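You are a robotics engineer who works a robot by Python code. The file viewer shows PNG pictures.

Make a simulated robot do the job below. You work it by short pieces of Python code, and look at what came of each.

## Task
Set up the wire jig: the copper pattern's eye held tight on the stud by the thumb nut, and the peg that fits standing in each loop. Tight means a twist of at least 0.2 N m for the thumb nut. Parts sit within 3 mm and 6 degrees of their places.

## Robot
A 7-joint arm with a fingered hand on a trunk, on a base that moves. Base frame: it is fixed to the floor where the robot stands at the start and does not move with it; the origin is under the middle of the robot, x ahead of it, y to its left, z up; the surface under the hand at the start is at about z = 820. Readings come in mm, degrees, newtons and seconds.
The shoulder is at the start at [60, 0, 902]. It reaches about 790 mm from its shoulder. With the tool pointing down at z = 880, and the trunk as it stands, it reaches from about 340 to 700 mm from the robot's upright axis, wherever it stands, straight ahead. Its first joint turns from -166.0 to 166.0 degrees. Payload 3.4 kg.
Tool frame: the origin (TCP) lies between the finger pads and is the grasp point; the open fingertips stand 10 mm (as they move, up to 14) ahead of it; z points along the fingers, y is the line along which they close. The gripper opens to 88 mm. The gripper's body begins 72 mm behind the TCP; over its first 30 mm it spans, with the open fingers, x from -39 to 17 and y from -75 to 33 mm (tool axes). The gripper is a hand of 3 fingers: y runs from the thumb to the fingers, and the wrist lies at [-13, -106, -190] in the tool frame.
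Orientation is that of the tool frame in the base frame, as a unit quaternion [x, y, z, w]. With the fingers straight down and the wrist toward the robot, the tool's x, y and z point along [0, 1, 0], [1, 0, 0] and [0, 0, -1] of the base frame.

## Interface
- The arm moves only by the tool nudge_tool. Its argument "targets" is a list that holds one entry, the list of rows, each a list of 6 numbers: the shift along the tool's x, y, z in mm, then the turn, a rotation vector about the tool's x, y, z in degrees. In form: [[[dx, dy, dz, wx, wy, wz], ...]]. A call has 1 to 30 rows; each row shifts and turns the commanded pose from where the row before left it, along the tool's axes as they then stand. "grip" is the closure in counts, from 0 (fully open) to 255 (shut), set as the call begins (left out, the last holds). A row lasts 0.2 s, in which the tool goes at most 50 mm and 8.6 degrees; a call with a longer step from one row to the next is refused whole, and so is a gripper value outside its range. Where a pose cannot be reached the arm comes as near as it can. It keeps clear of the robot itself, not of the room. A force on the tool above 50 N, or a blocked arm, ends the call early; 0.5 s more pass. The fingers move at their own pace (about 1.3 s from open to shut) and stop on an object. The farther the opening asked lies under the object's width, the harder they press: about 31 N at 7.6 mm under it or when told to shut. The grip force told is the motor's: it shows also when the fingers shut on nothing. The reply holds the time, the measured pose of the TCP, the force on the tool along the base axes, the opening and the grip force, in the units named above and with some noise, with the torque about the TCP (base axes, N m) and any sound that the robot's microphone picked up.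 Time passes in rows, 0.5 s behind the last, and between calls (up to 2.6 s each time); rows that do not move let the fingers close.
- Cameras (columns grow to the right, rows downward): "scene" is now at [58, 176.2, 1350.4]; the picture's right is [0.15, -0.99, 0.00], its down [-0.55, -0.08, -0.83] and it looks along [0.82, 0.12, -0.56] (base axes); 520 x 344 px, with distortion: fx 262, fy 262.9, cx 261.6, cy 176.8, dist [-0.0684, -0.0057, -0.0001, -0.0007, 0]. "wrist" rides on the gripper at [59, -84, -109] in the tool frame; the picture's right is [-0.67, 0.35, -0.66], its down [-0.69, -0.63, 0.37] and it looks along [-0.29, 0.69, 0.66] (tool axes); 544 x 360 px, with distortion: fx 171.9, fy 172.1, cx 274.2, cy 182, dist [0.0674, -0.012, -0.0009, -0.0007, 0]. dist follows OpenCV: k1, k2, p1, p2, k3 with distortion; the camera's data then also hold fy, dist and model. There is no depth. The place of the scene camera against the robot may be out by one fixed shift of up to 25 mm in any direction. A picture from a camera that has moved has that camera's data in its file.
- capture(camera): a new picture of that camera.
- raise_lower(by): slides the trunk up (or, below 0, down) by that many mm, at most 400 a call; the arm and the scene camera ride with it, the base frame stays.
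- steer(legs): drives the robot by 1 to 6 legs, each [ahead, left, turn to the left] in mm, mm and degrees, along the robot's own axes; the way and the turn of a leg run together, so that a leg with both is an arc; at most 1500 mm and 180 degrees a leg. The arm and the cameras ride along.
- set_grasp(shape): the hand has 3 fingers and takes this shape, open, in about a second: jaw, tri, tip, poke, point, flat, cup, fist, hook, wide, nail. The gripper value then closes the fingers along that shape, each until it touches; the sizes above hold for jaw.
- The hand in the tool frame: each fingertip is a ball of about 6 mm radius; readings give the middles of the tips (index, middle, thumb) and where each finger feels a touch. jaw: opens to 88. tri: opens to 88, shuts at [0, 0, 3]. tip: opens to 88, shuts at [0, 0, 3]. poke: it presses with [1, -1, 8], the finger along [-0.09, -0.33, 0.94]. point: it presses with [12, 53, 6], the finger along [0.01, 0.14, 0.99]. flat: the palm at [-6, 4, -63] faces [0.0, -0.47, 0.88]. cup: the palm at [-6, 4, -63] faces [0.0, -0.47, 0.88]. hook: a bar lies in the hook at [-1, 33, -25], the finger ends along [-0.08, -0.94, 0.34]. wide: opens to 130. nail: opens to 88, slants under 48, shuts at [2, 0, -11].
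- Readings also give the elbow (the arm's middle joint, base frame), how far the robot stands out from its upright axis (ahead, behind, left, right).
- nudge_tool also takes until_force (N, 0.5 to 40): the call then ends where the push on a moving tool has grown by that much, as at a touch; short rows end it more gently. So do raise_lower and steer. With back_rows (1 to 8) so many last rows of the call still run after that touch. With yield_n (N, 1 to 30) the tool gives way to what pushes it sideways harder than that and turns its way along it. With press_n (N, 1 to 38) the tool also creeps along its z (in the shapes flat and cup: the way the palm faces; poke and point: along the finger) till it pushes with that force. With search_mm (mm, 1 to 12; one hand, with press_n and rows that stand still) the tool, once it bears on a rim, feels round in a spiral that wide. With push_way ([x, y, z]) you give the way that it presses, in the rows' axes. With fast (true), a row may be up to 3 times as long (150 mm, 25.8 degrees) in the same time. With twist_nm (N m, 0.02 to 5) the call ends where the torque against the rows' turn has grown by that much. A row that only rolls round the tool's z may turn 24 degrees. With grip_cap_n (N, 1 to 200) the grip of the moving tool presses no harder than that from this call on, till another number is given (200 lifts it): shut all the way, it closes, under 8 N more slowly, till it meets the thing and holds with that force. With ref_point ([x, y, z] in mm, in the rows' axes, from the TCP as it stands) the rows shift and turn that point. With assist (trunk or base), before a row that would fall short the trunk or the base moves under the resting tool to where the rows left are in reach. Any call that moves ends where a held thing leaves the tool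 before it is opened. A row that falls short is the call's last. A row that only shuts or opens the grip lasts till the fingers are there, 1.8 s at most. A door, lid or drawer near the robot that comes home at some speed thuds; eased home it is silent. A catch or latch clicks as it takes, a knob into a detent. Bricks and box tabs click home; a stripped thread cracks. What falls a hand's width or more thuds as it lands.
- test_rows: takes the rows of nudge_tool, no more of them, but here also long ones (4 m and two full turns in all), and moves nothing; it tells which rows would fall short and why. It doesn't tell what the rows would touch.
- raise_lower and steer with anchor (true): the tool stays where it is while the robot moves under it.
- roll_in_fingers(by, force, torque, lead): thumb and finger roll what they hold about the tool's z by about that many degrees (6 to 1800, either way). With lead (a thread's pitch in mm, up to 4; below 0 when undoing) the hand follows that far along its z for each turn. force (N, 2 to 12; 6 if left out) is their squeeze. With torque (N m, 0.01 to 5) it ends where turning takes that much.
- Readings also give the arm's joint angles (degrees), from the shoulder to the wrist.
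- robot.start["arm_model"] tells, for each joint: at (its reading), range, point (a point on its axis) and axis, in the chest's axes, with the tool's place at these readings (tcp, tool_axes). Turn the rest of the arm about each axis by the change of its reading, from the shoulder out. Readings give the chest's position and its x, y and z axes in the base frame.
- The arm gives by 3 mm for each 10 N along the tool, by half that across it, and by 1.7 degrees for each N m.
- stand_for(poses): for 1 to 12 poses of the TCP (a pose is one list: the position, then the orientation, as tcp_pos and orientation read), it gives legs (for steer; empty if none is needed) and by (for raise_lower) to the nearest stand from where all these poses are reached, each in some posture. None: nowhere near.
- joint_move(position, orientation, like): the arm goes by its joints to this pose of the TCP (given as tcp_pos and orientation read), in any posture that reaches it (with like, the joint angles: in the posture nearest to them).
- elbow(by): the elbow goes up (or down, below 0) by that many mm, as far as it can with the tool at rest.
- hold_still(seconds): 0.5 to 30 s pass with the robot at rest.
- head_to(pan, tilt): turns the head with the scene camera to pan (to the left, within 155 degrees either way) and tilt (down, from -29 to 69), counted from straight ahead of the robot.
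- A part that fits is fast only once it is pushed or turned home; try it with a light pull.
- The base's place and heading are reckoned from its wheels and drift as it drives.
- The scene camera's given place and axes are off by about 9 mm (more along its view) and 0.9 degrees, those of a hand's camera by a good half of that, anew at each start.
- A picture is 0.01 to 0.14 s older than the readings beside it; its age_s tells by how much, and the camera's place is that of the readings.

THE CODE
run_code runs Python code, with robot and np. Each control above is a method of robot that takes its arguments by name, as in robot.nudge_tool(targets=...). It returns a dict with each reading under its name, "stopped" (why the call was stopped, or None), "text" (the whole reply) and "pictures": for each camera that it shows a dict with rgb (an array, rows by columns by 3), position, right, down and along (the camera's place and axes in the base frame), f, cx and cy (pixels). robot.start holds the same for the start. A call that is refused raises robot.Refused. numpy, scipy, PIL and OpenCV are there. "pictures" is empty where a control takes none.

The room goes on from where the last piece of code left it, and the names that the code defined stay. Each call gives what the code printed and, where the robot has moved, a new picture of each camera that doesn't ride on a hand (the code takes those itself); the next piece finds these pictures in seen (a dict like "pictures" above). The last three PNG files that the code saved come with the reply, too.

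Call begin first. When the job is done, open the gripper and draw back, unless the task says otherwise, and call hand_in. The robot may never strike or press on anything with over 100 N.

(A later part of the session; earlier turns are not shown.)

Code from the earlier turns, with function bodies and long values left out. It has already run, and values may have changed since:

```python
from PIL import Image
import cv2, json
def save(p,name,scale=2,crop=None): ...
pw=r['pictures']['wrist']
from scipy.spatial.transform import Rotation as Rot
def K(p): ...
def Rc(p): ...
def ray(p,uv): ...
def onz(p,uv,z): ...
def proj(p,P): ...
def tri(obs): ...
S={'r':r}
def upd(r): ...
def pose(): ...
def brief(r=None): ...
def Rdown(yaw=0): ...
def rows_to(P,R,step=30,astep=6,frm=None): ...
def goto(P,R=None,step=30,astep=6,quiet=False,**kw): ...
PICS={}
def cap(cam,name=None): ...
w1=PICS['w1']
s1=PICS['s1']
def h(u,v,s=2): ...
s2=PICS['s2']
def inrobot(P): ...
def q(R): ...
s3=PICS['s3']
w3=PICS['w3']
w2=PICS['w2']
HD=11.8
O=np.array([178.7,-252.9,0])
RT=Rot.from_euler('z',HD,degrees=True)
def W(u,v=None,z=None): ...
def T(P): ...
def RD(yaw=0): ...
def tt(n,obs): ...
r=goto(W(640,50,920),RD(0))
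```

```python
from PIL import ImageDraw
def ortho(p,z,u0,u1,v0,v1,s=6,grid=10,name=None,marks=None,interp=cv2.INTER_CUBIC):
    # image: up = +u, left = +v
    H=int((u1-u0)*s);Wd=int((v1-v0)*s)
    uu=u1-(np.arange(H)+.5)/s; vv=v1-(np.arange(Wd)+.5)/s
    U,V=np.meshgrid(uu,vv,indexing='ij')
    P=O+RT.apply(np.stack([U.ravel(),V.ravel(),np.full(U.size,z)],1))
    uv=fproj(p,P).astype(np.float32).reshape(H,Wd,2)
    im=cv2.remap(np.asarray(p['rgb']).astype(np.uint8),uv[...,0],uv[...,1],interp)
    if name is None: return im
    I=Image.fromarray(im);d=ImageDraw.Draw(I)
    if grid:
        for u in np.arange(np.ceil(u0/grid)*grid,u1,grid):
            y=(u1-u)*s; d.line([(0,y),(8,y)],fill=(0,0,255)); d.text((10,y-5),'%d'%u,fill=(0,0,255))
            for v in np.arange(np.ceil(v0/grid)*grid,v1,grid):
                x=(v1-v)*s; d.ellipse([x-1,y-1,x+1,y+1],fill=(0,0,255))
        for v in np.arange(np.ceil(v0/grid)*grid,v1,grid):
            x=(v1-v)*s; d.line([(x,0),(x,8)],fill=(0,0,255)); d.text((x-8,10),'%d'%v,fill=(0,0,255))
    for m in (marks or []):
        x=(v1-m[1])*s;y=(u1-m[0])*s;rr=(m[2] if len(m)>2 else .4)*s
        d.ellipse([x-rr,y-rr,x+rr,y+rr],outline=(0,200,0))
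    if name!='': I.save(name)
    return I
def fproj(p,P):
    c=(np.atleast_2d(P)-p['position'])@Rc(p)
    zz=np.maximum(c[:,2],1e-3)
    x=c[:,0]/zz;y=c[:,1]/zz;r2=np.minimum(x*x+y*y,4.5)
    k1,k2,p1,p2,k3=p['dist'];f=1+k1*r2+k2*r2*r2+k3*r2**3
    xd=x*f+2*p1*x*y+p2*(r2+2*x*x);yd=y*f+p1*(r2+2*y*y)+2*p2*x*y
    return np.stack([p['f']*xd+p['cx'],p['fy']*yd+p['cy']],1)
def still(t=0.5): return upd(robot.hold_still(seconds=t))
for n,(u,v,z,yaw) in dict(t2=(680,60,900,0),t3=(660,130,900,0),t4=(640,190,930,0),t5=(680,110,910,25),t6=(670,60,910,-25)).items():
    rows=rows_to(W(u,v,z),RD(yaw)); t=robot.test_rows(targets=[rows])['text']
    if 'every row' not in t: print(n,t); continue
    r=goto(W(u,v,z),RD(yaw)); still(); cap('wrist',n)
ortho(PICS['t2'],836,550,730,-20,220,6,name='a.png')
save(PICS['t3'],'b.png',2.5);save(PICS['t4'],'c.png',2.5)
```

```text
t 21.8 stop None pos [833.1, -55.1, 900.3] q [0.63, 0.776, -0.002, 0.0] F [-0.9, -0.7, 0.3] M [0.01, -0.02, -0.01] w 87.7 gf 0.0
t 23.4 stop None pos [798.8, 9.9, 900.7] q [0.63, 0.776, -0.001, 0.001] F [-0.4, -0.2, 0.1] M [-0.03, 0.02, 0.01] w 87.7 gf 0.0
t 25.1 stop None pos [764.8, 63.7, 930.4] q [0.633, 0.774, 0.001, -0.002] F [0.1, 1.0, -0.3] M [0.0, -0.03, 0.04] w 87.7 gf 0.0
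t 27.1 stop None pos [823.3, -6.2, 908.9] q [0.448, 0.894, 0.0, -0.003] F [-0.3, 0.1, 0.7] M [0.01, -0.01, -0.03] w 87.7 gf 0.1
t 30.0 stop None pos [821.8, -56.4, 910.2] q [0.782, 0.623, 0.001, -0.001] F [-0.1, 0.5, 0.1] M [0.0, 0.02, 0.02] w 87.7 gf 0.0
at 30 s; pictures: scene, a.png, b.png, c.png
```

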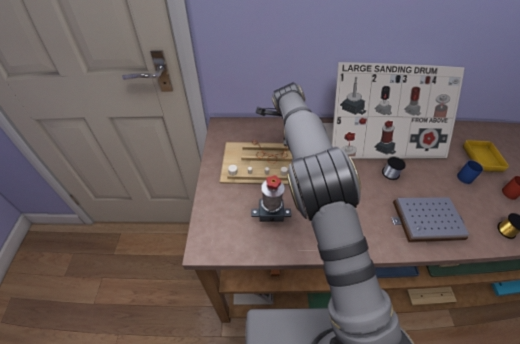

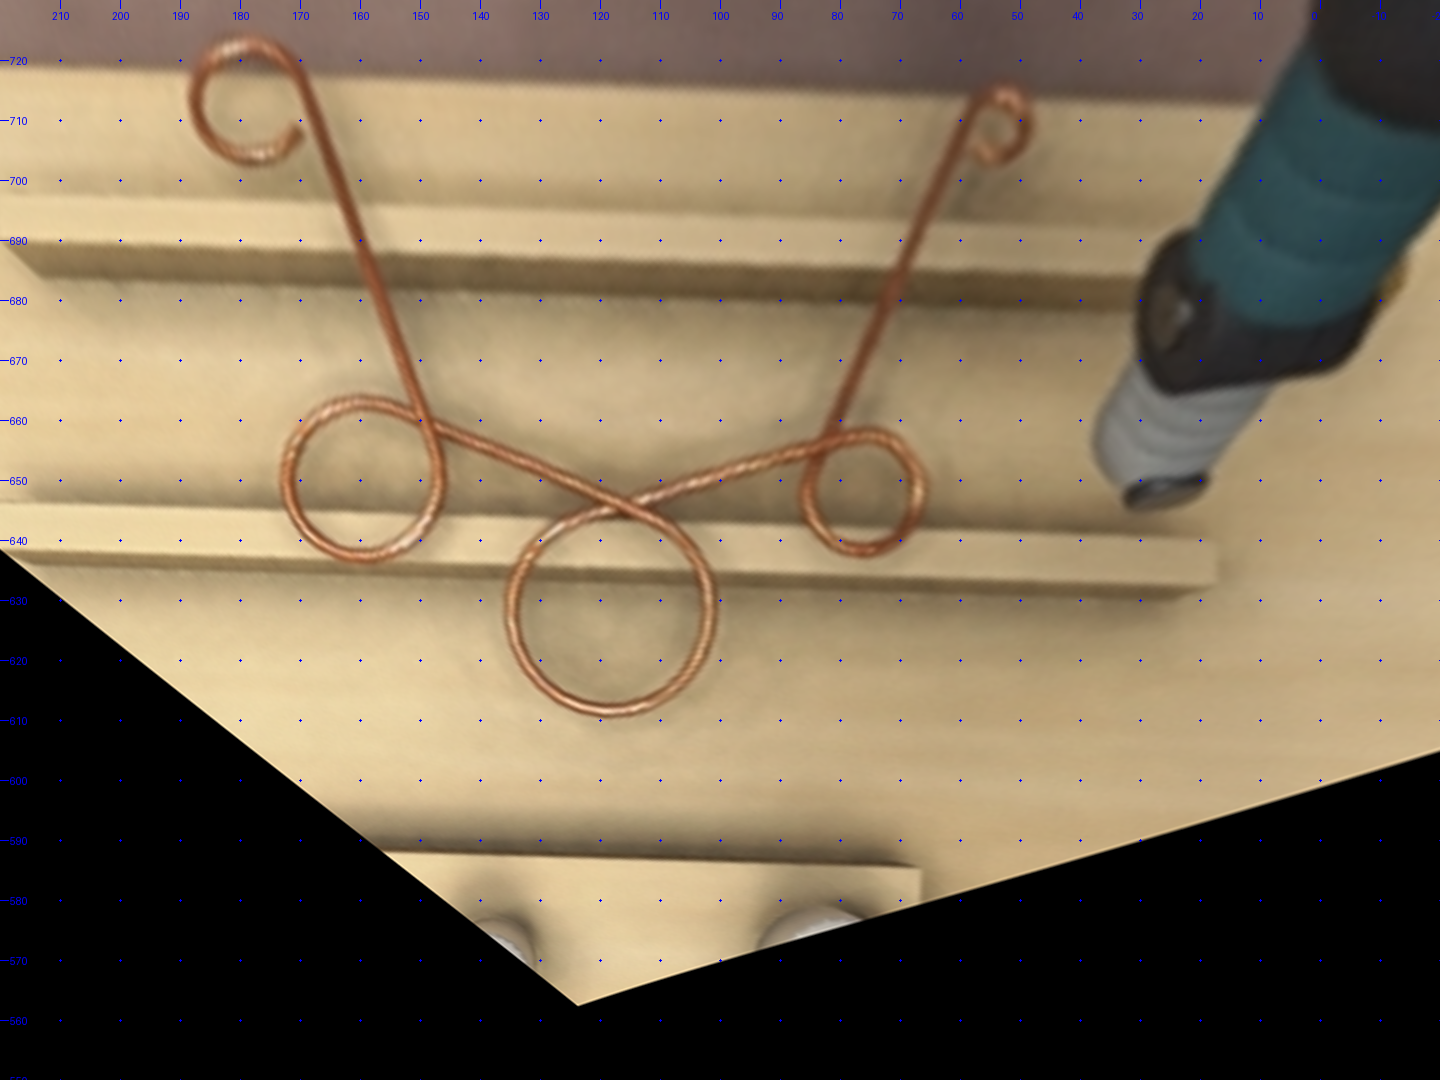

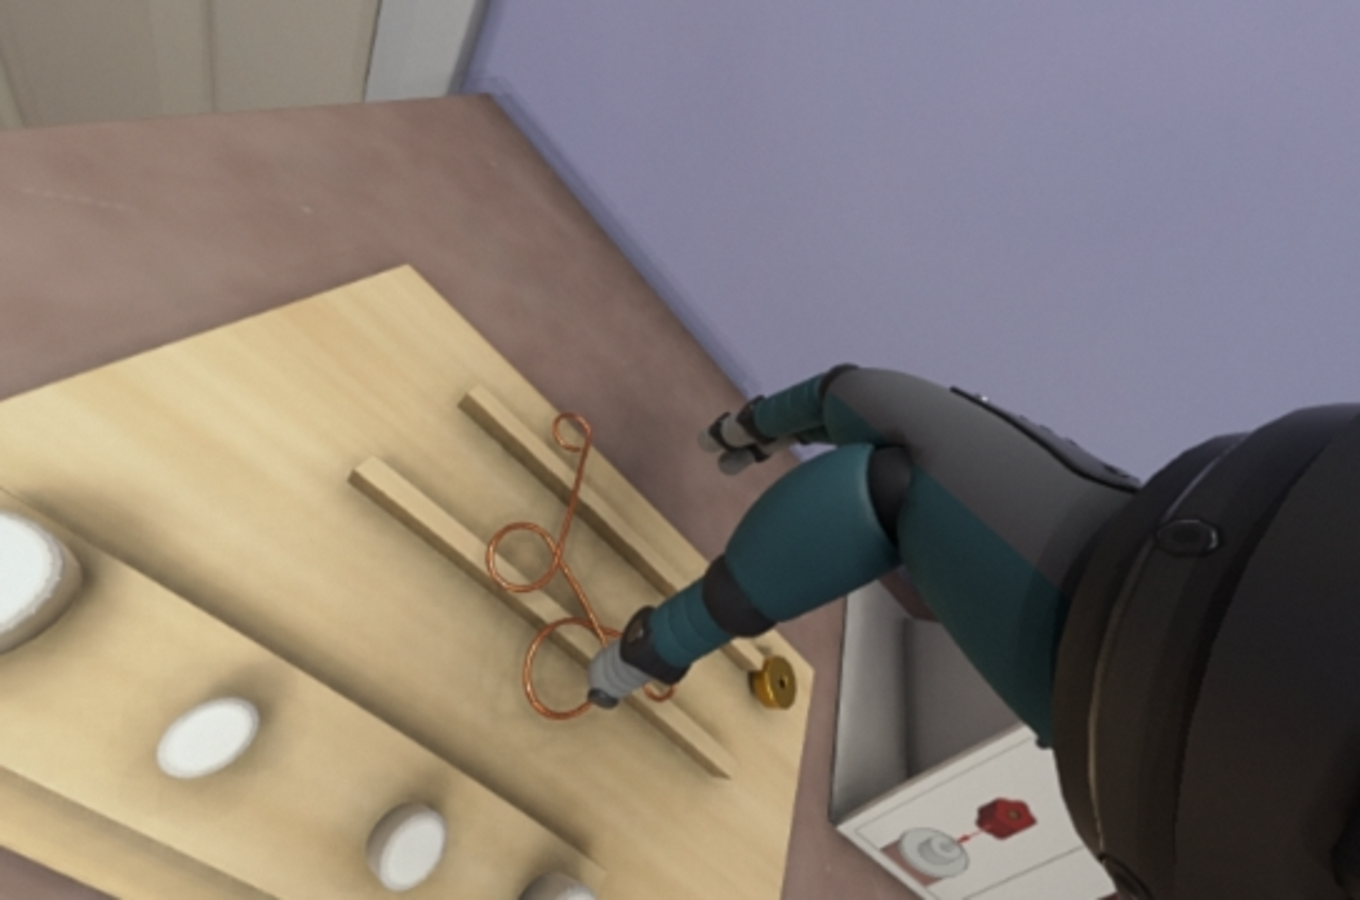

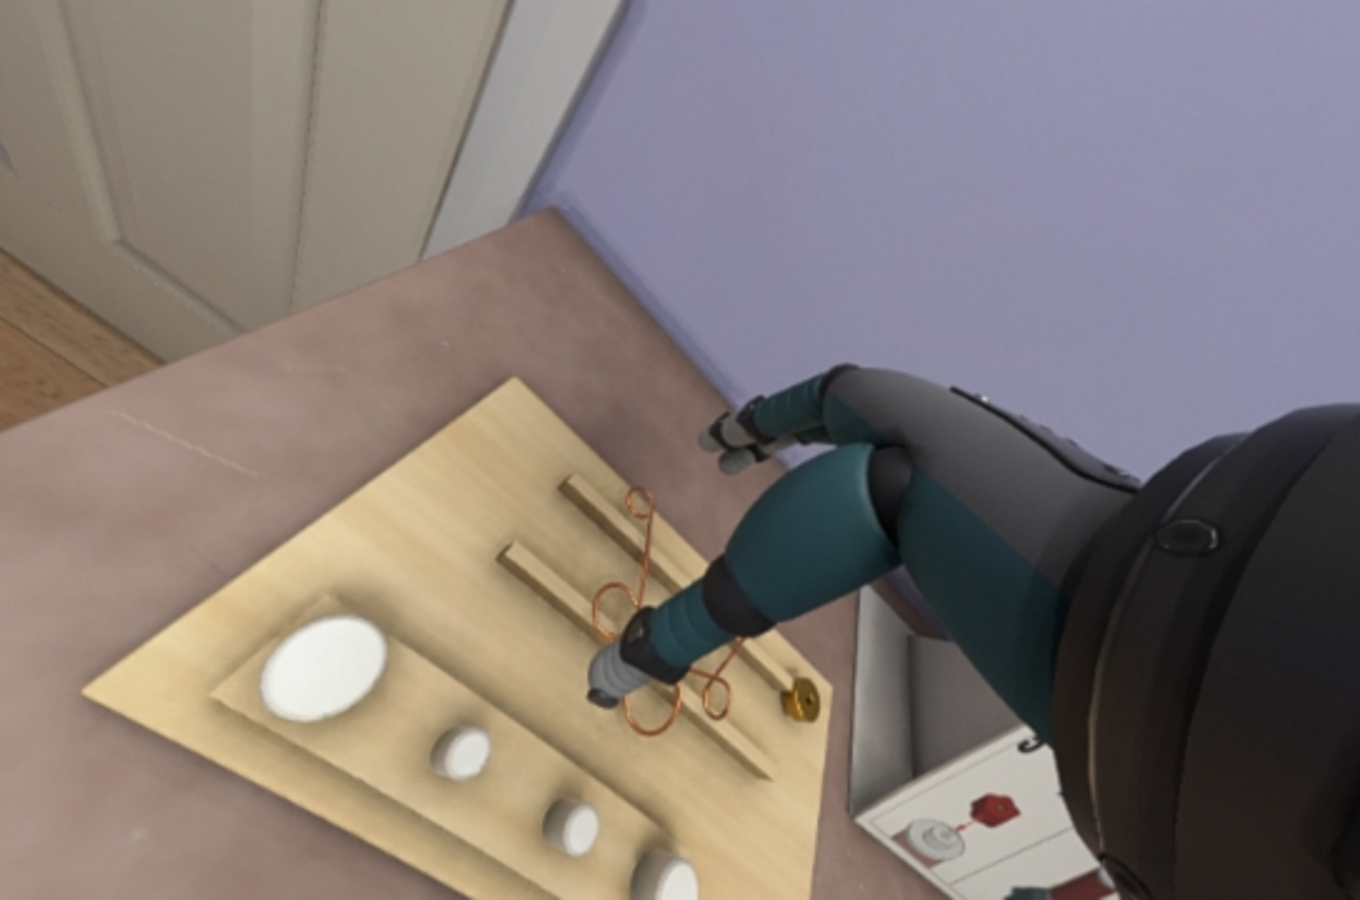

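```python
def safe(u,v,z,yaw=0,R=None,**kw):
    R=R if R is not None else RD(yaw)
    rows=rows_to(W(u,v,z),R)
    t=robot.test_rows(targets=[rows[:30]])['text']
    if 'every row' not in t: print('NOT IN REACH',(u,v,z,yaw),t); return None
    r=goto(W(u,v,z),R,quiet=True,**kw)
    if r['stopped']: print('STOPPED',r['text']); raise RuntimeError(r['stopped'])
    return r
for n,(u,v,z,yaw) in dict(t7=(680,10,900,0),t8=(610,110,920,0),t9=(610,190,920,0),t10=(610,40,920,0)).items():
    if safe(u,v,z,yaw): still(); cap('wrist',n)
safe(560,-40,980); safe(460,-200,980)
for n,(u,v,z,yaw) in dict(j0=(440,-300,960,0),j1=(440,-340,900,0),j2=(480,-380,900,0),j3=(400,-300,900,0),j4=(450,-330,910,35),j5=(420,-370,910,-35)).items():
    if safe(u,v,z,yaw): still(); cap('wrist',n); print(n,S['r']['joint angles'])
ortho(PICS['j1'],838,320,480,-420,-220,6,name='a.png')
save(PICS['j0'],'b.png',2.5);save(PICS['j3'],'c.png',2.5)
```

```text
j0 [42.2, 19.3, -7.9, 95.3, 42.2, 47.3, -73.2]
j1 [47.3, 30.8, -6.3, 89.9, 47.7, 45.4, -82.7]
j2 [46.3, 43.1, -7.8, 70.1, 44.8, 50.3, -75.2]
j3 [49.2, 19.7, -4.9, 106.5, 50.3, 41.6, -88.6]
j4 [51.6, 43.7, -1.2, 66.5, 39.8, 73.0, -100.7]
j5 [34.3, 24.1, -18.9, 99.1, 38.5, 26.2, -44.4]
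at 55 s; pictures: scene, a.png, b.png, c.png
```

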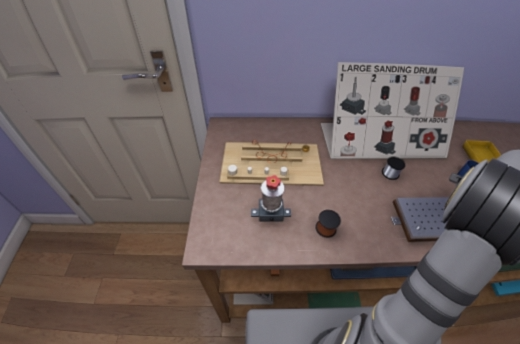

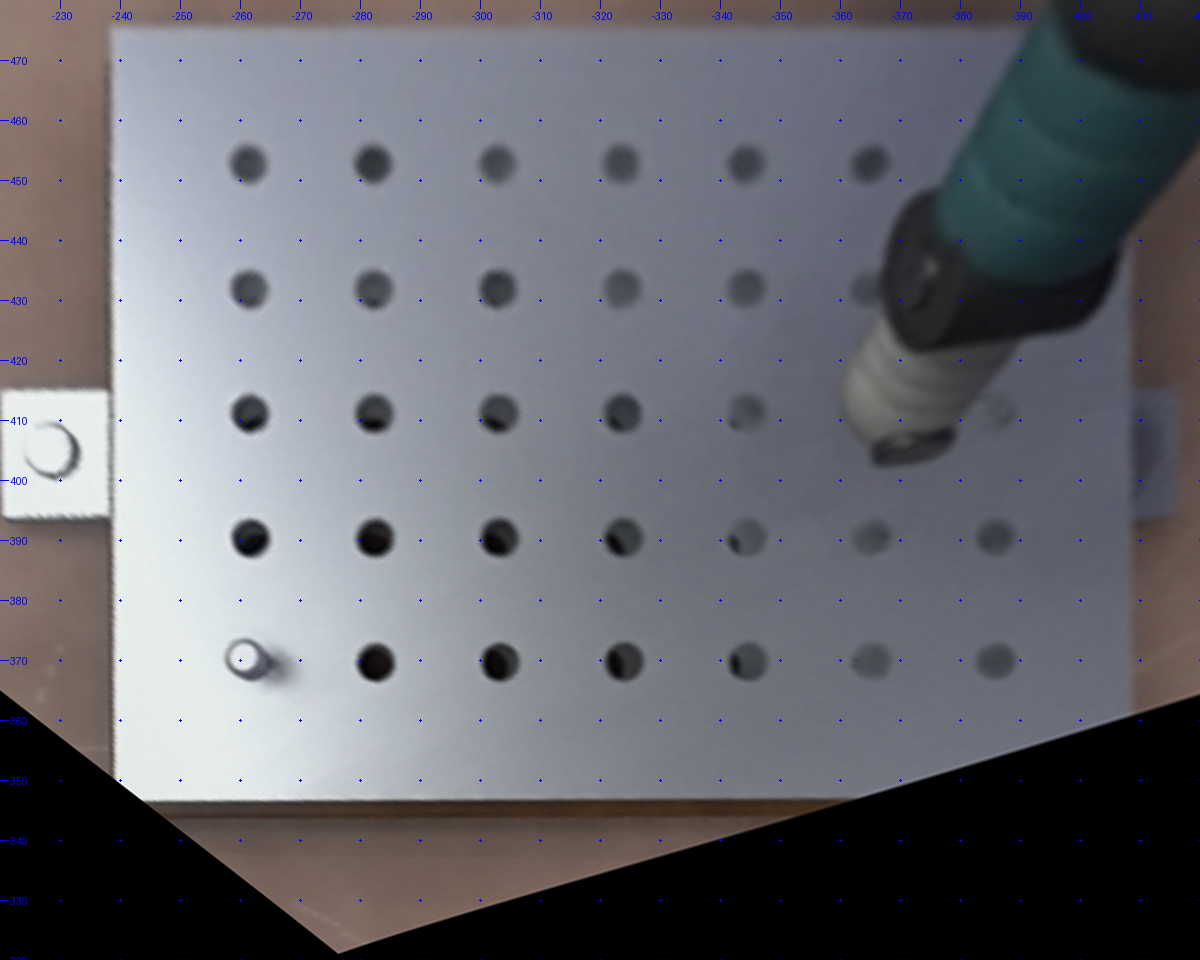

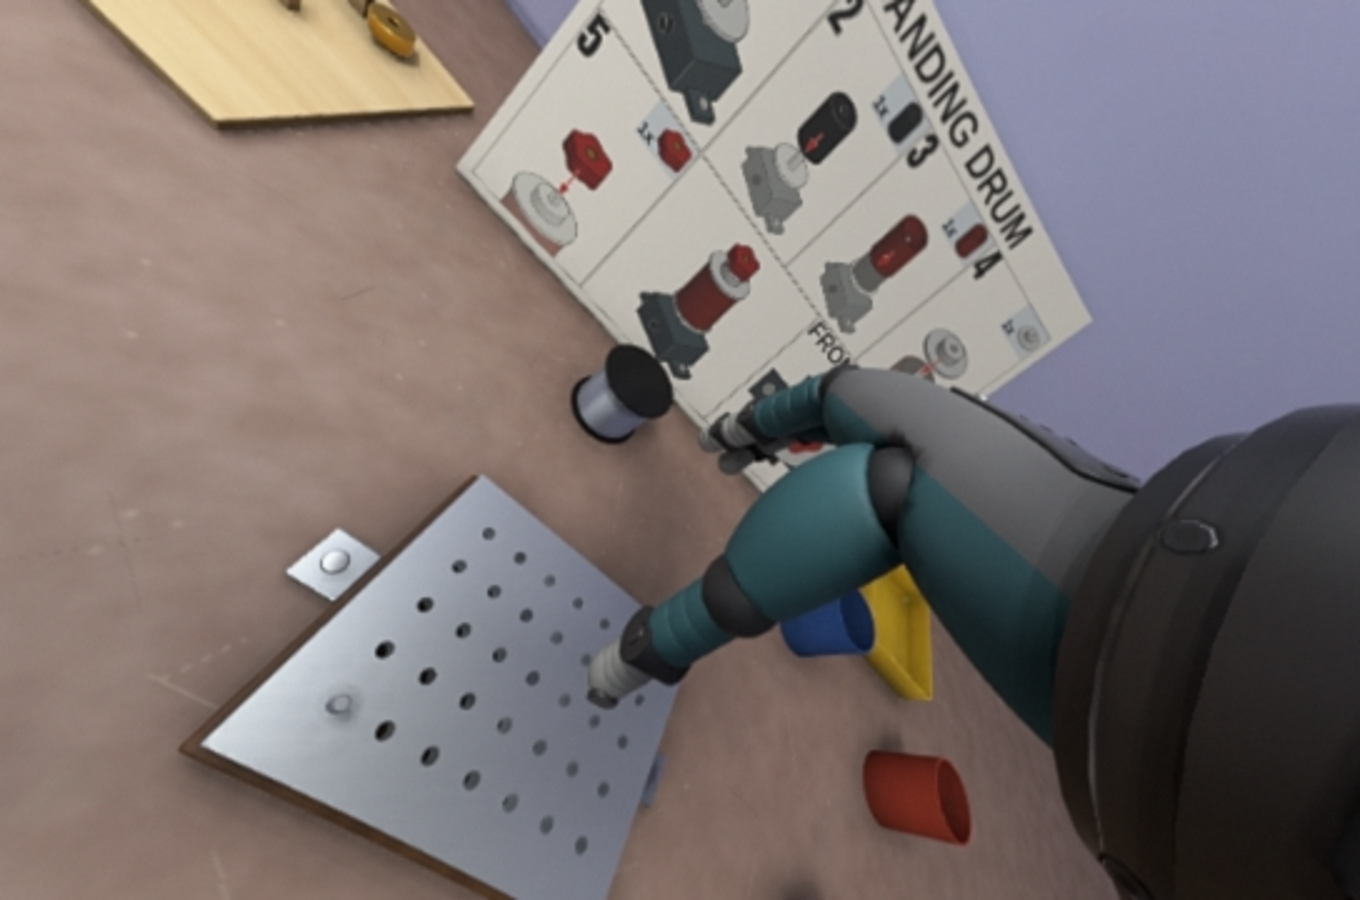

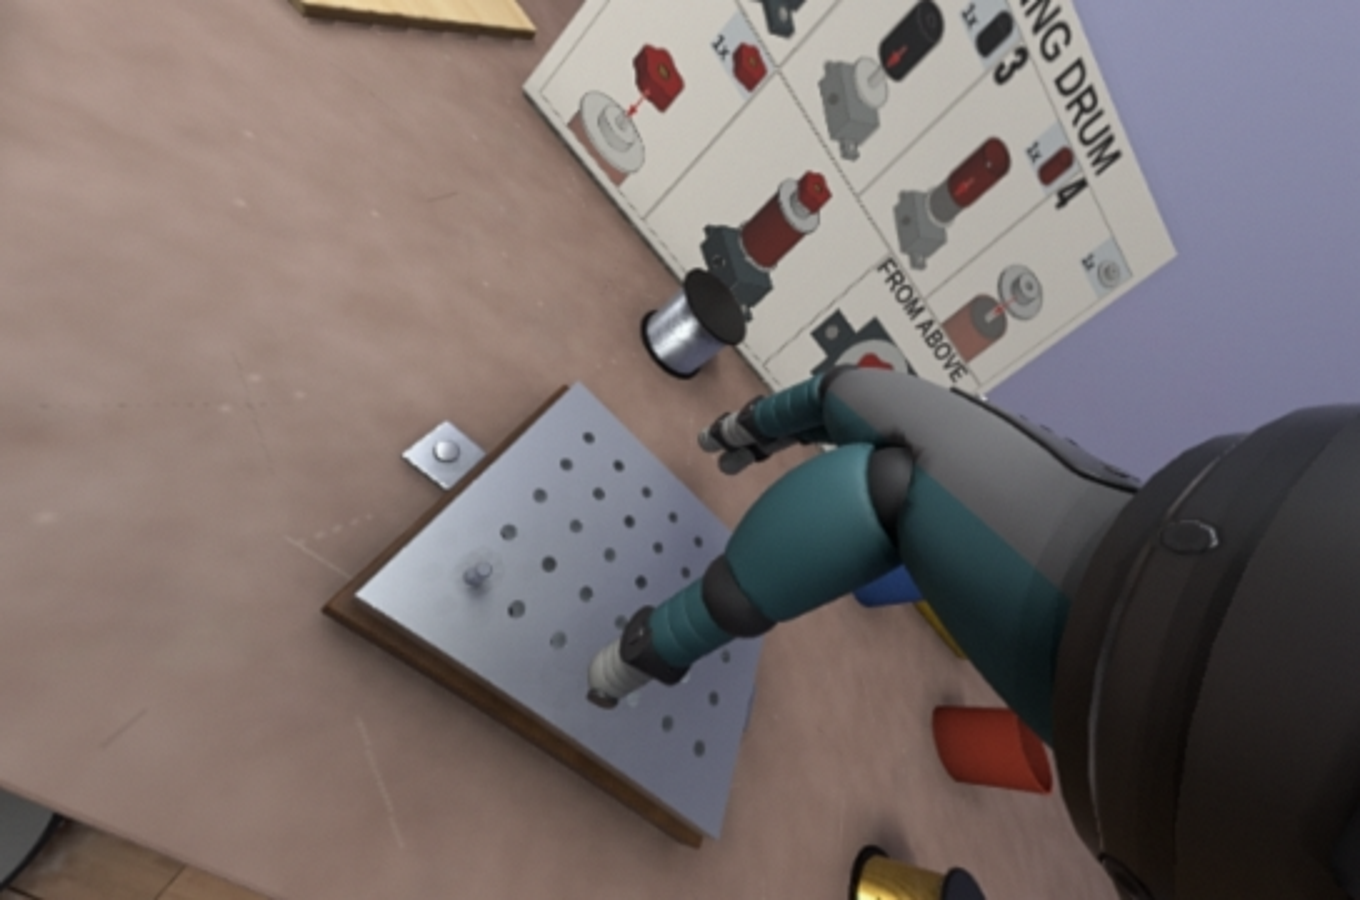

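```python
for i in range(4):
    p=cap('wrist'); r=still()
    print(np.round(p['position'],2).tolist(),p['along'].tolist(),r['tcp_pos'],r['orientation'])
def RTilt(yaw,ax,ang):
    return RD(yaw)*Rot.from_euler(ax,ang,degrees=True)
for n,(u,v,z,R) in dict(j6=(400,-350,920,RD(-70)),j7=(400,-350,920,RTilt(-20,'x',20)),j8=(450,-340,920,RTilt(0,'x',-20)),j9=(440,-340,920,RTilt(0,'y',20)),j10=(440,-340,920,RTilt(0,'y',-20)),j11=(450,-300,920,RD(65))).items():
    if safe(u,v,z,R=R): still(); cap('wrist',n); print(n,S['r']['joint angles'])
save(PICS['j6'],'a.png',2);save(PICS['j7'],'b.png',2);save(PICS['j11'],'c.png',2) if 'j11' in PICS else None
```

```text
[612.6, -439.0, 1020.7] [0.5271, -0.5367, -0.659] [666.9, -526.8, 911.3] [0.835, 0.551, -0.001, 0.002]
[612.6, -439.0, 1020.7] [0.5272, -0.5365, -0.659] [666.9, -526.8, 911.3] [0.835, 0.551, -0.001, 0.002]
[612.6, -439.0, 1020.7] [0.5272, -0.5365, -0.6591] [666.9, -526.8, 911.3] [0.835, 0.551, -0.001, 0.002]
[612.6, -439.0, 1020.7] [0.5272, -0.5365, -0.6591] [666.9, -526.8, 911.3] [0.835, 0.551, -0.001, 0.002]
j6 [-8.7, 29.0, -60.2, 106.2, 18.0, 25.4, 15.5]
j7 [29.0, 32.9, -28.2, 81.8, 28.8, 56.2, -44.8]
j8 [54.0, 27.8, -4.0, 99.8, 78.8, 47.4, -112.7]
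j9 [49.0, 42.3, -11.9, 71.0, 52.6, 70.4, -70.9]
j10 [36.9, 19.7, -11.2, 104.2, 48.8, 24.3, -92.4]
j11 [46.4, 51.4, -4.2, 51.8, 36.6, 93.4, -117.6]
at 73 s; pictures: scene, a.png, b.png, c.png
```

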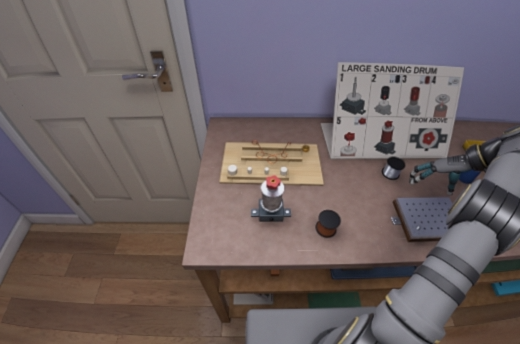

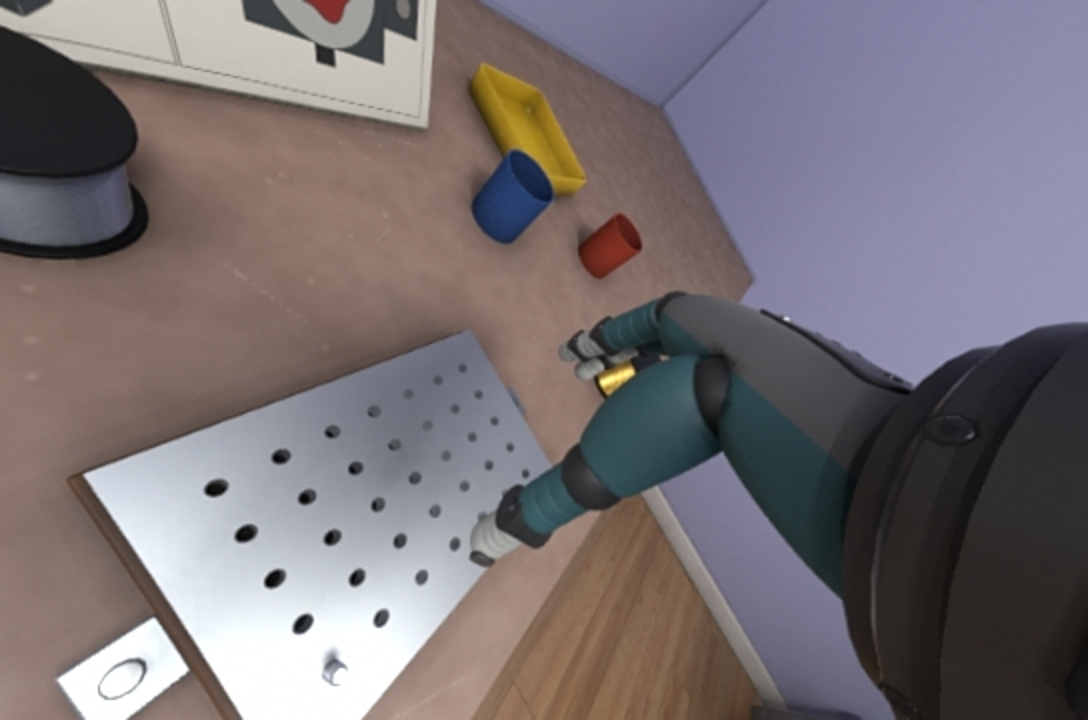

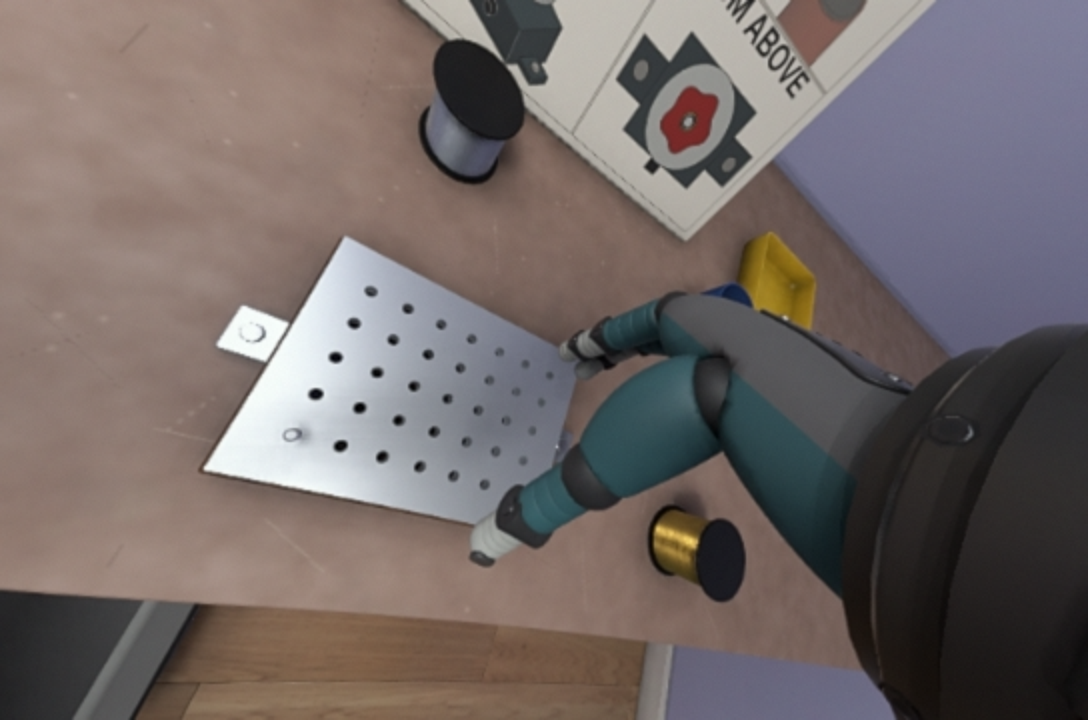

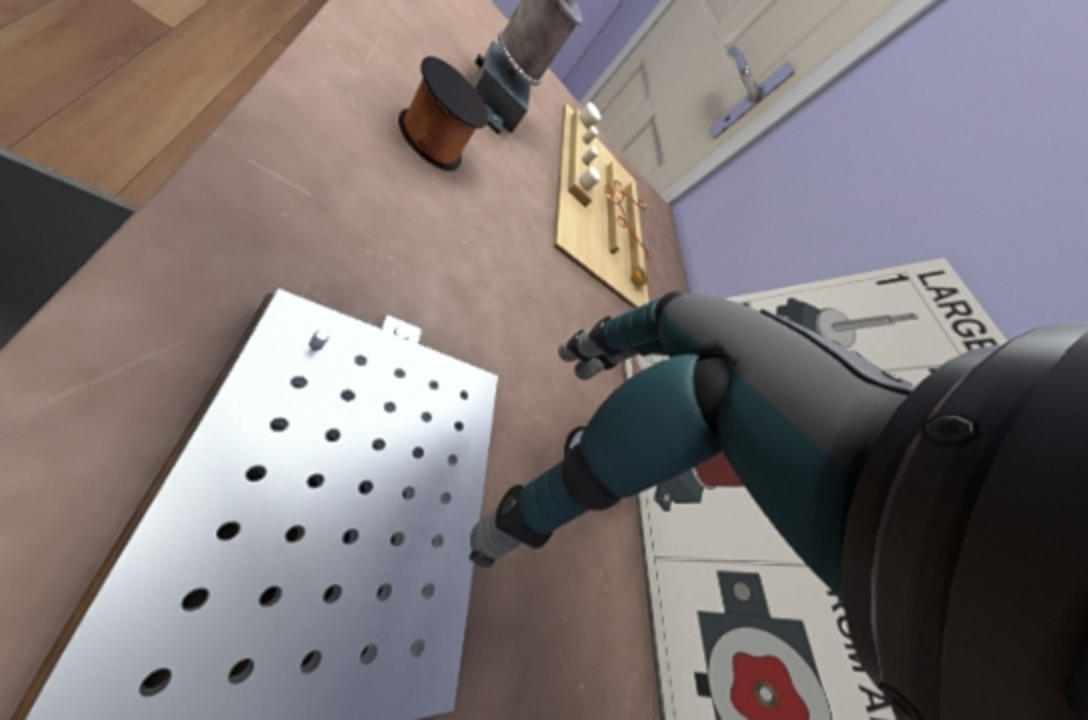

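```python
from scipy.ndimage import map_coordinates, gaussian_filter
from scipy.optimize import least_squares
def gray(p): return np.asarray(p['rgb']).astype(float).mean(2)
def samp(p,img,Puvz,order=3):
    sh=Puvz.shape[:-1]
    uv=fproj(p,O+RT.apply(Puvz.reshape(-1,3)))
    return map_coordinates(img,[uv[:,1],uv[:,0]],order=order,mode='constant',cval=np.nan).reshape(sh)
# hand mask in jaw-open
hm=np.zeros((360,544),np.uint8)
cv2.fillPoly(hm,[np.array([(228,283),(230,255),(275,222),(292,195),(275,185),(274,168),(330,140),(420,160),(544,150),(544,360),(420,360),(400,290),(355,238),(300,262),(250,290)])],1)
def fitcirc(x,y):
    A=np.stack([2*x,2*y,np.ones_like(x)],1);s=np.linalg.lstsq(A,x*x+y*y,rcond=None)[0]
    return s[0],s[1],np.sqrt(s[2]+s[0]**2+s[1]**2)
def edgecirc(p,img,c,z,r0,dr=1.3,sign=1,n=36,it=3):
    cu,cv=c;rr=r0
    th=np.linspace(0,2*np.pi,n,endpoint=False)
    for _ in range(it):
        rs=np.linspace(rr-dr,rr+dr,41)
        P=np.stack([cu+np.outer(np.cos(th),rs),cv+np.outer(np.sin(th),rs),np.full((n,41),z)],-1)
        I=samp(p,img,P)
        if np.isnan(I).any(): return None
        g=sign*np.gradient(gaussian_filter(I,(0.5,1.5)),axis=1)
        k=g.argmax(1);re=rs[k];x=cu+re*np.cos(th);y=cv+re*np.sin(th)
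        ok=(k>1)&(k<39)
        for _ in range(3):
            if ok.sum()<8: return None
            a,b,r=fitcirc(x[ok],y[ok]);e=np.hypot(x-a,y-b)-r
            ok=(np.abs(e)<max(.15,2*np.median(np.abs(e))))&(k>1)&(k<39)
        cu,cv,rr=a,b,r
    return cu,cv,rr,np.sqrt(np.mean(e[ok]**2)),ok.mean(),np.median(g.max(1))/(rs[1]-rs[0])
def detect_holes(p,G0,z,pitch=20,srch=7,mask=hm):
    img=gray(p)
    ij=[(i,j) for i in range(5) for j in range(7) if (i,j)!=(0,0)]
    C=np.array([[G0[0]+pitch*i,G0[1]-pitch*j,z] for i,j in ij])
    uv=fproj(p,O+RT.apply(C)); vis=[k for k in range(len(ij)) if 8<uv[k,0]<536 and 8<uv[k,1]<352 and not mask[int(uv[k,1]),int(uv[k,0])]]
    th=np.linspace(0,2*np.pi,12,endpoint=False);ring=np.stack([np.cos(th),np.sin(th),0*th],1)
    best=None
    for du in np.arange(-srch,srch+.1,1):
        for dv in np.arange(-srch,srch+.1,1):
            c=C[vis]+[du,dv,0]
            s=np.nanmedian(np.mean(samp(p,img,c[:,None]+4.5*ring,1)-samp(p,img,c[:,None]+1.7*ring,1),1))
            if best is None or s>best[0]: best=(s,du,dv)
    out=[]
    for k in vis:
        c=C[k]+[best[1],best[2],0]
        # local
        gg=np.array([[a,b,0] for a in np.arange(-2.5,2.6,.5) for b in np.arange(-2.5,2.6,.5)])+c
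        s=np.mean(samp(p,img,gg[:,None]+4.2*ring,1)-samp(p,img,gg[:,None]+2.0*ring,1),1)
        if np.isnan(s).any(): continue
        c=gg[s.argmax()]
        e=edgecirc(p,img,c[:2],z,3.15,1.1)
        if e and 2.7<e[2]<3.6 and e[3]<.2 and e[4]>.7 and e[5]>8:
            out.append((ij[k],fproj(p,W(e[0],e[1],z))[0],e))
    return out,best
DET={}
for n in ['j%d'%i for i in range(12)]:
    DET[n],b=detect_holes(PICS[n],(369,-262),844)
    print(n,len(DET[n]),np.round(b,1),np.round(np.mean([d[2][2] for d in DET[n]]),2))
def corr(p,x):
    q=dict(p);R0=Rc(p);U,_,Vt=np.linalg.svd(R0);R0=U@Vt
    R1=R0@Rot.from_rotvec(np.radians(x[3:6])).as_matrix()
    q['position']=np.array(p['position'])+R0@x[:3];q['right'],q['down'],q['along']=R1.T
    if len(x)>6: q['f']=p['f']*(1+x[6]/100);q['fy']=p['fy']*(1+x[6]/100)
    return q
def gridpt(g,i,j,dz=0):
    return np.array(g[:3])+Rot.from_rotvec(np.radians(g[3:6])).apply([g[6]*i,-g[6]*j,dz])
def resid(x,names):
    out=[]
    for n in names:
        q=corr(PICS[n],x[:6]);g=x[6:13]
        P=np.array([gridpt(g,*d[0]) for d in DET[n]])
        out.append((fproj(q,O+RT.apply(P))-np.array([d[1] for d in DET[n]])).ravel())
    return out
names=[n for n in DET if len(DET[n])>5]
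x0=np.r_[np.zeros(6),369,-262,844,0,0,0,20]
sol=least_squares(lambda x:np.concatenate(resid(x,names)),x0,loss='soft_l1',f_scale=.3)
print(sol.x)
for n,e in zip(names,resid(sol.x,names)): print(n,np.round(e.reshape(-1,2).mean(0),2),np.round(e.reshape(-1,2).std(0),2))
```

```text
j0 28 [56.1  2.   0. ] 2.93
j1 29 [75.3  0.   0. ] 2.97
j2 25 [130.6   1.    0. ] 3.03
j3 19 [51.8  1.  -1. ] 2.88
j4 32 [115.4   1.    2. ] 2.94
j5 31 [76.5 -1.  -3. ] 2.97
j6 30 [64.8 -5.  -4. ] 2.93
j7 32 [85. -1. -2.] 2.88
j8 27 [68.2  2.  -1. ] 3.05
j9 27 [112.4   1.    0. ] 2.93
j10 34 [45.4  2.  -1. ] 2.98
j11 32 [134.3  -2.    4. ] 2.96
[  -1.03   -0.19   -3.39   -0.45   -0.32   -0.55  364.61 -262.09  846.18    0.22    0.4     0.44   20.  ]
j0 [0.13 0.75] [0.07 0.17]
j1 [ 0.77 -0.13] [0.08 0.12]
j2 [0.25 0.17] [0.1  0.13]
j3 [0.02 0.6 ] [0.12 0.19]
j4 [-0.72 -0.17] [0.34 0.25]
j5 [0.   0.06] [0.18 0.11]
j6 [-1.09 -1.72] [0.37 0.27]
j7 [ 0.34 -0.66] [0.08 0.06]
j8 [ 0.11 -0.15] [0.22 0.15]
j9 [-0.67  0.36] [0.17 0.08]
j10 [-1.22  1.23] [0.67 0.48]
j11 [ 0.6  -0.53] [0.24 0.33]
at 73 s; pictures: none, as the robot has not moved
```

```python
XC=sol.x[:6].copy();G=sol.x[6:].copy()
def perturb(p,d):  # d: shift (T frame) and rotation (T frame) about the camera
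    q=dict(p);q['position']=np.array(p['position'])+RT.apply(d[:3])
    R1=Rot.from_rotvec(RT.apply(np.radians(d[3:6]))).as_matrix()@Rc(p);q['right'],q['down'],q['along']=R1.T
    return q
def pnp(q,det,g):
    P=O+RT.apply(np.array([gridpt(g,*d[0]) for d in det]));uv=np.array([d[1] for d in det])
    s=least_squares(lambda d:(fproj(perturb(q,d),P)-uv).ravel(),np.zeros(6),loss='soft_l1',f_scale=.15)
    return s.x,np.sqrt(np.mean(s.fun**2))
for n in names:
    d,e=pnp(corr(PICS[n],XC),DET[n],G);print(n,d,round(e,3))
# joint fit with priors on per view errors
def res2(x):
    out=[]
    for k,n in enumerate(names):
        d=x[14+6*k:20+6*k]
        q=perturb(corr(PICS[n],np.r_[x[:6],x[13]]),d);g=x[6:13]
        P=np.array([gridpt(g,*dd[0]) for dd in DET[n]])
        out.append((fproj(q,O+RT.apply(P))-np.array([dd[1] for dd in DET[n]])).ravel()/.1)
        out.append(d/np.r_[[.7]*3,[.15]*3])
    out.append([(x[12]-20)/.01])
    return np.concatenate(out)
s2_=least_squares(res2,np.r_[sol.x,0,np.zeros(6*len(names))],loss='soft_l1',f_scale=2)
print(s2_.x[:14]);print(s2_.x[14:].reshape(-1,6))
print(np.sqrt(np.diag(np.linalg.inv(s2_.jac.T@s2_.jac)))[:14])
```

```text
j0 [-2.9  -1.07 -1.27  0.01 -0.6   0.14] 0.063
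j1 [-0.8  -0.69  0.14  0.09 -0.37  0.04] 0.088
j2 [-0.9  -0.92 -0.17  0.23 -0.3   0.07] 0.071
j3 [-1.66 -0.48 -0.17  0.02 -0.31  0.08] 0.063
j4 [-1.67 -0.92  0.16  0.35 -0.33  0.13] 0.065
j5 [-0.52  1.25 -0.21 -0.4  -0.13  0.08] 0.065
j6 [ 2.89  1.79 -0.71 -0.53  0.27 -0.  ] 0.067
j7 [-0.37  0.86 -0.17 -0.25 -0.3   0.11] 0.059
j8 [-0.39 -0.22 -0.79  0.06 -0.27 -0.02] 0.058
j9 [-1.4  -0.04 -0.95  0.13 -0.29 -0.06] 0.069
j10 [-2.86 -0.48 -0.35  0.04 -0.4   0.35] 0.073
j11 [-0.26 -1.81 -0.81  0.69 -0.2   0.01] 0.06
[  -3.15    0.85   -4.62   -0.22    0.26   -0.35  364.59 -261.51  845.46    0.03    0.11    0.18   20.      0.14]
[[-0.89 -0.71 -0.77 -0.02 -0.03  0.04]
 [ 0.46 -0.41  0.45  0.01 -0.03 -0.03]
 [ 0.1  -0.8   0.44  0.14  0.   -0.01]
 [-0.25 -0.11 -0.07 -0.02  0.04  0.01]
 [-0.43  0.58  0.64 -0.03  0.02  0.08]
 [-0.18  0.15  0.26 -0.07  0.04  0.  ]
 [ 1.52  0.2  -0.02 -0.04 -0.03 -0.07]
 [ 0.42  0.17 -0.36  0.   -0.06 -0.03]
 [ 0.59 -0.05  0.13 -0.04  0.11 -0.06]
 [-0.29  0.01 -0.78  0.07  0.02  0.06]
 [-1.22  0.11  0.22 -0.    0.03  0.04]
 [ 0.27  0.84 -0.25  0.02 -0.08 -0.06]]
[0.89 0.63 0.84 0.17 0.12 0.17 0.55 0.55 1.16 0.1  0.1  0.23 0.01 0.05]
at 73 s; pictures: none, as the robot has not moved
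```

```python
XC=np.r_[s2_.x[:6],s2_.x[13]];G=s2_.x[6:13].copy()
def C(n): return corr(PICS[n] if isinstance(n,str) else n,XC)
def redness(p):
    a=np.asarray(p['rgb']).astype(float); return -(a[...,1]+a[...,2]*0.5)/1.5
def ridge(p,c,z,r0,dr=2.5,n=48,it=3,th0=0,th1=360):
    a=np.asarray(p['rgb']).astype(float); img=(a[...,0]-a[...,1])/(a.sum(2)+30)
    cu,cv=c;rr=r0;th=np.radians(np.linspace(th0,th1,n,endpoint=False))
    for _ in range(it):
        rs=np.linspace(rr-dr,rr+dr,41)
        P=np.stack([cu+np.outer(np.cos(th),rs),cv+np.outer(np.sin(th),rs),np.full((n,41),z)],-1)
        I=samp(p,img,P)
        I=np.nan_to_num(I); base=np.maximum(I[:,:3].mean(1),I[:,-3:].mean(1))
        w=np.clip(I-base[:,None]-.3*(I.max(1)-base)[:,None],0,None); ok=(I.max(1)-base)>.025
        re=(w*rs).sum(1)/(w.sum(1)+1e-9);x=cu+re*np.cos(th);y=cv+re*np.sin(th);ok0=ok.copy()
        for _ in range(3):
            if ok.sum()<10: return None
            a_,b_,r=fitcirc(x[ok],y[ok]);e=np.hypot(x-a_,y-b_)-r
            ok=ok0&(np.abs(e)<max(.2,2.5*np.median(np.abs(e[ok0]))))
        cu,cv,rr=a_,b_,r
    return np.array([cu,cv,rr,np.sqrt(np.mean(e[ok]**2)),ok.mean()])
ortho(C('t2'),841,590,730,30,200,6,name='a.png')
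ortho(C('t8'),858,540,600,60,260,6,name='b.png')
ortho(C('t7'),838,650,720,-30,60,10,name='c.png')
```

```text
at 73 s; pictures: a.png, b.png, c.png
```

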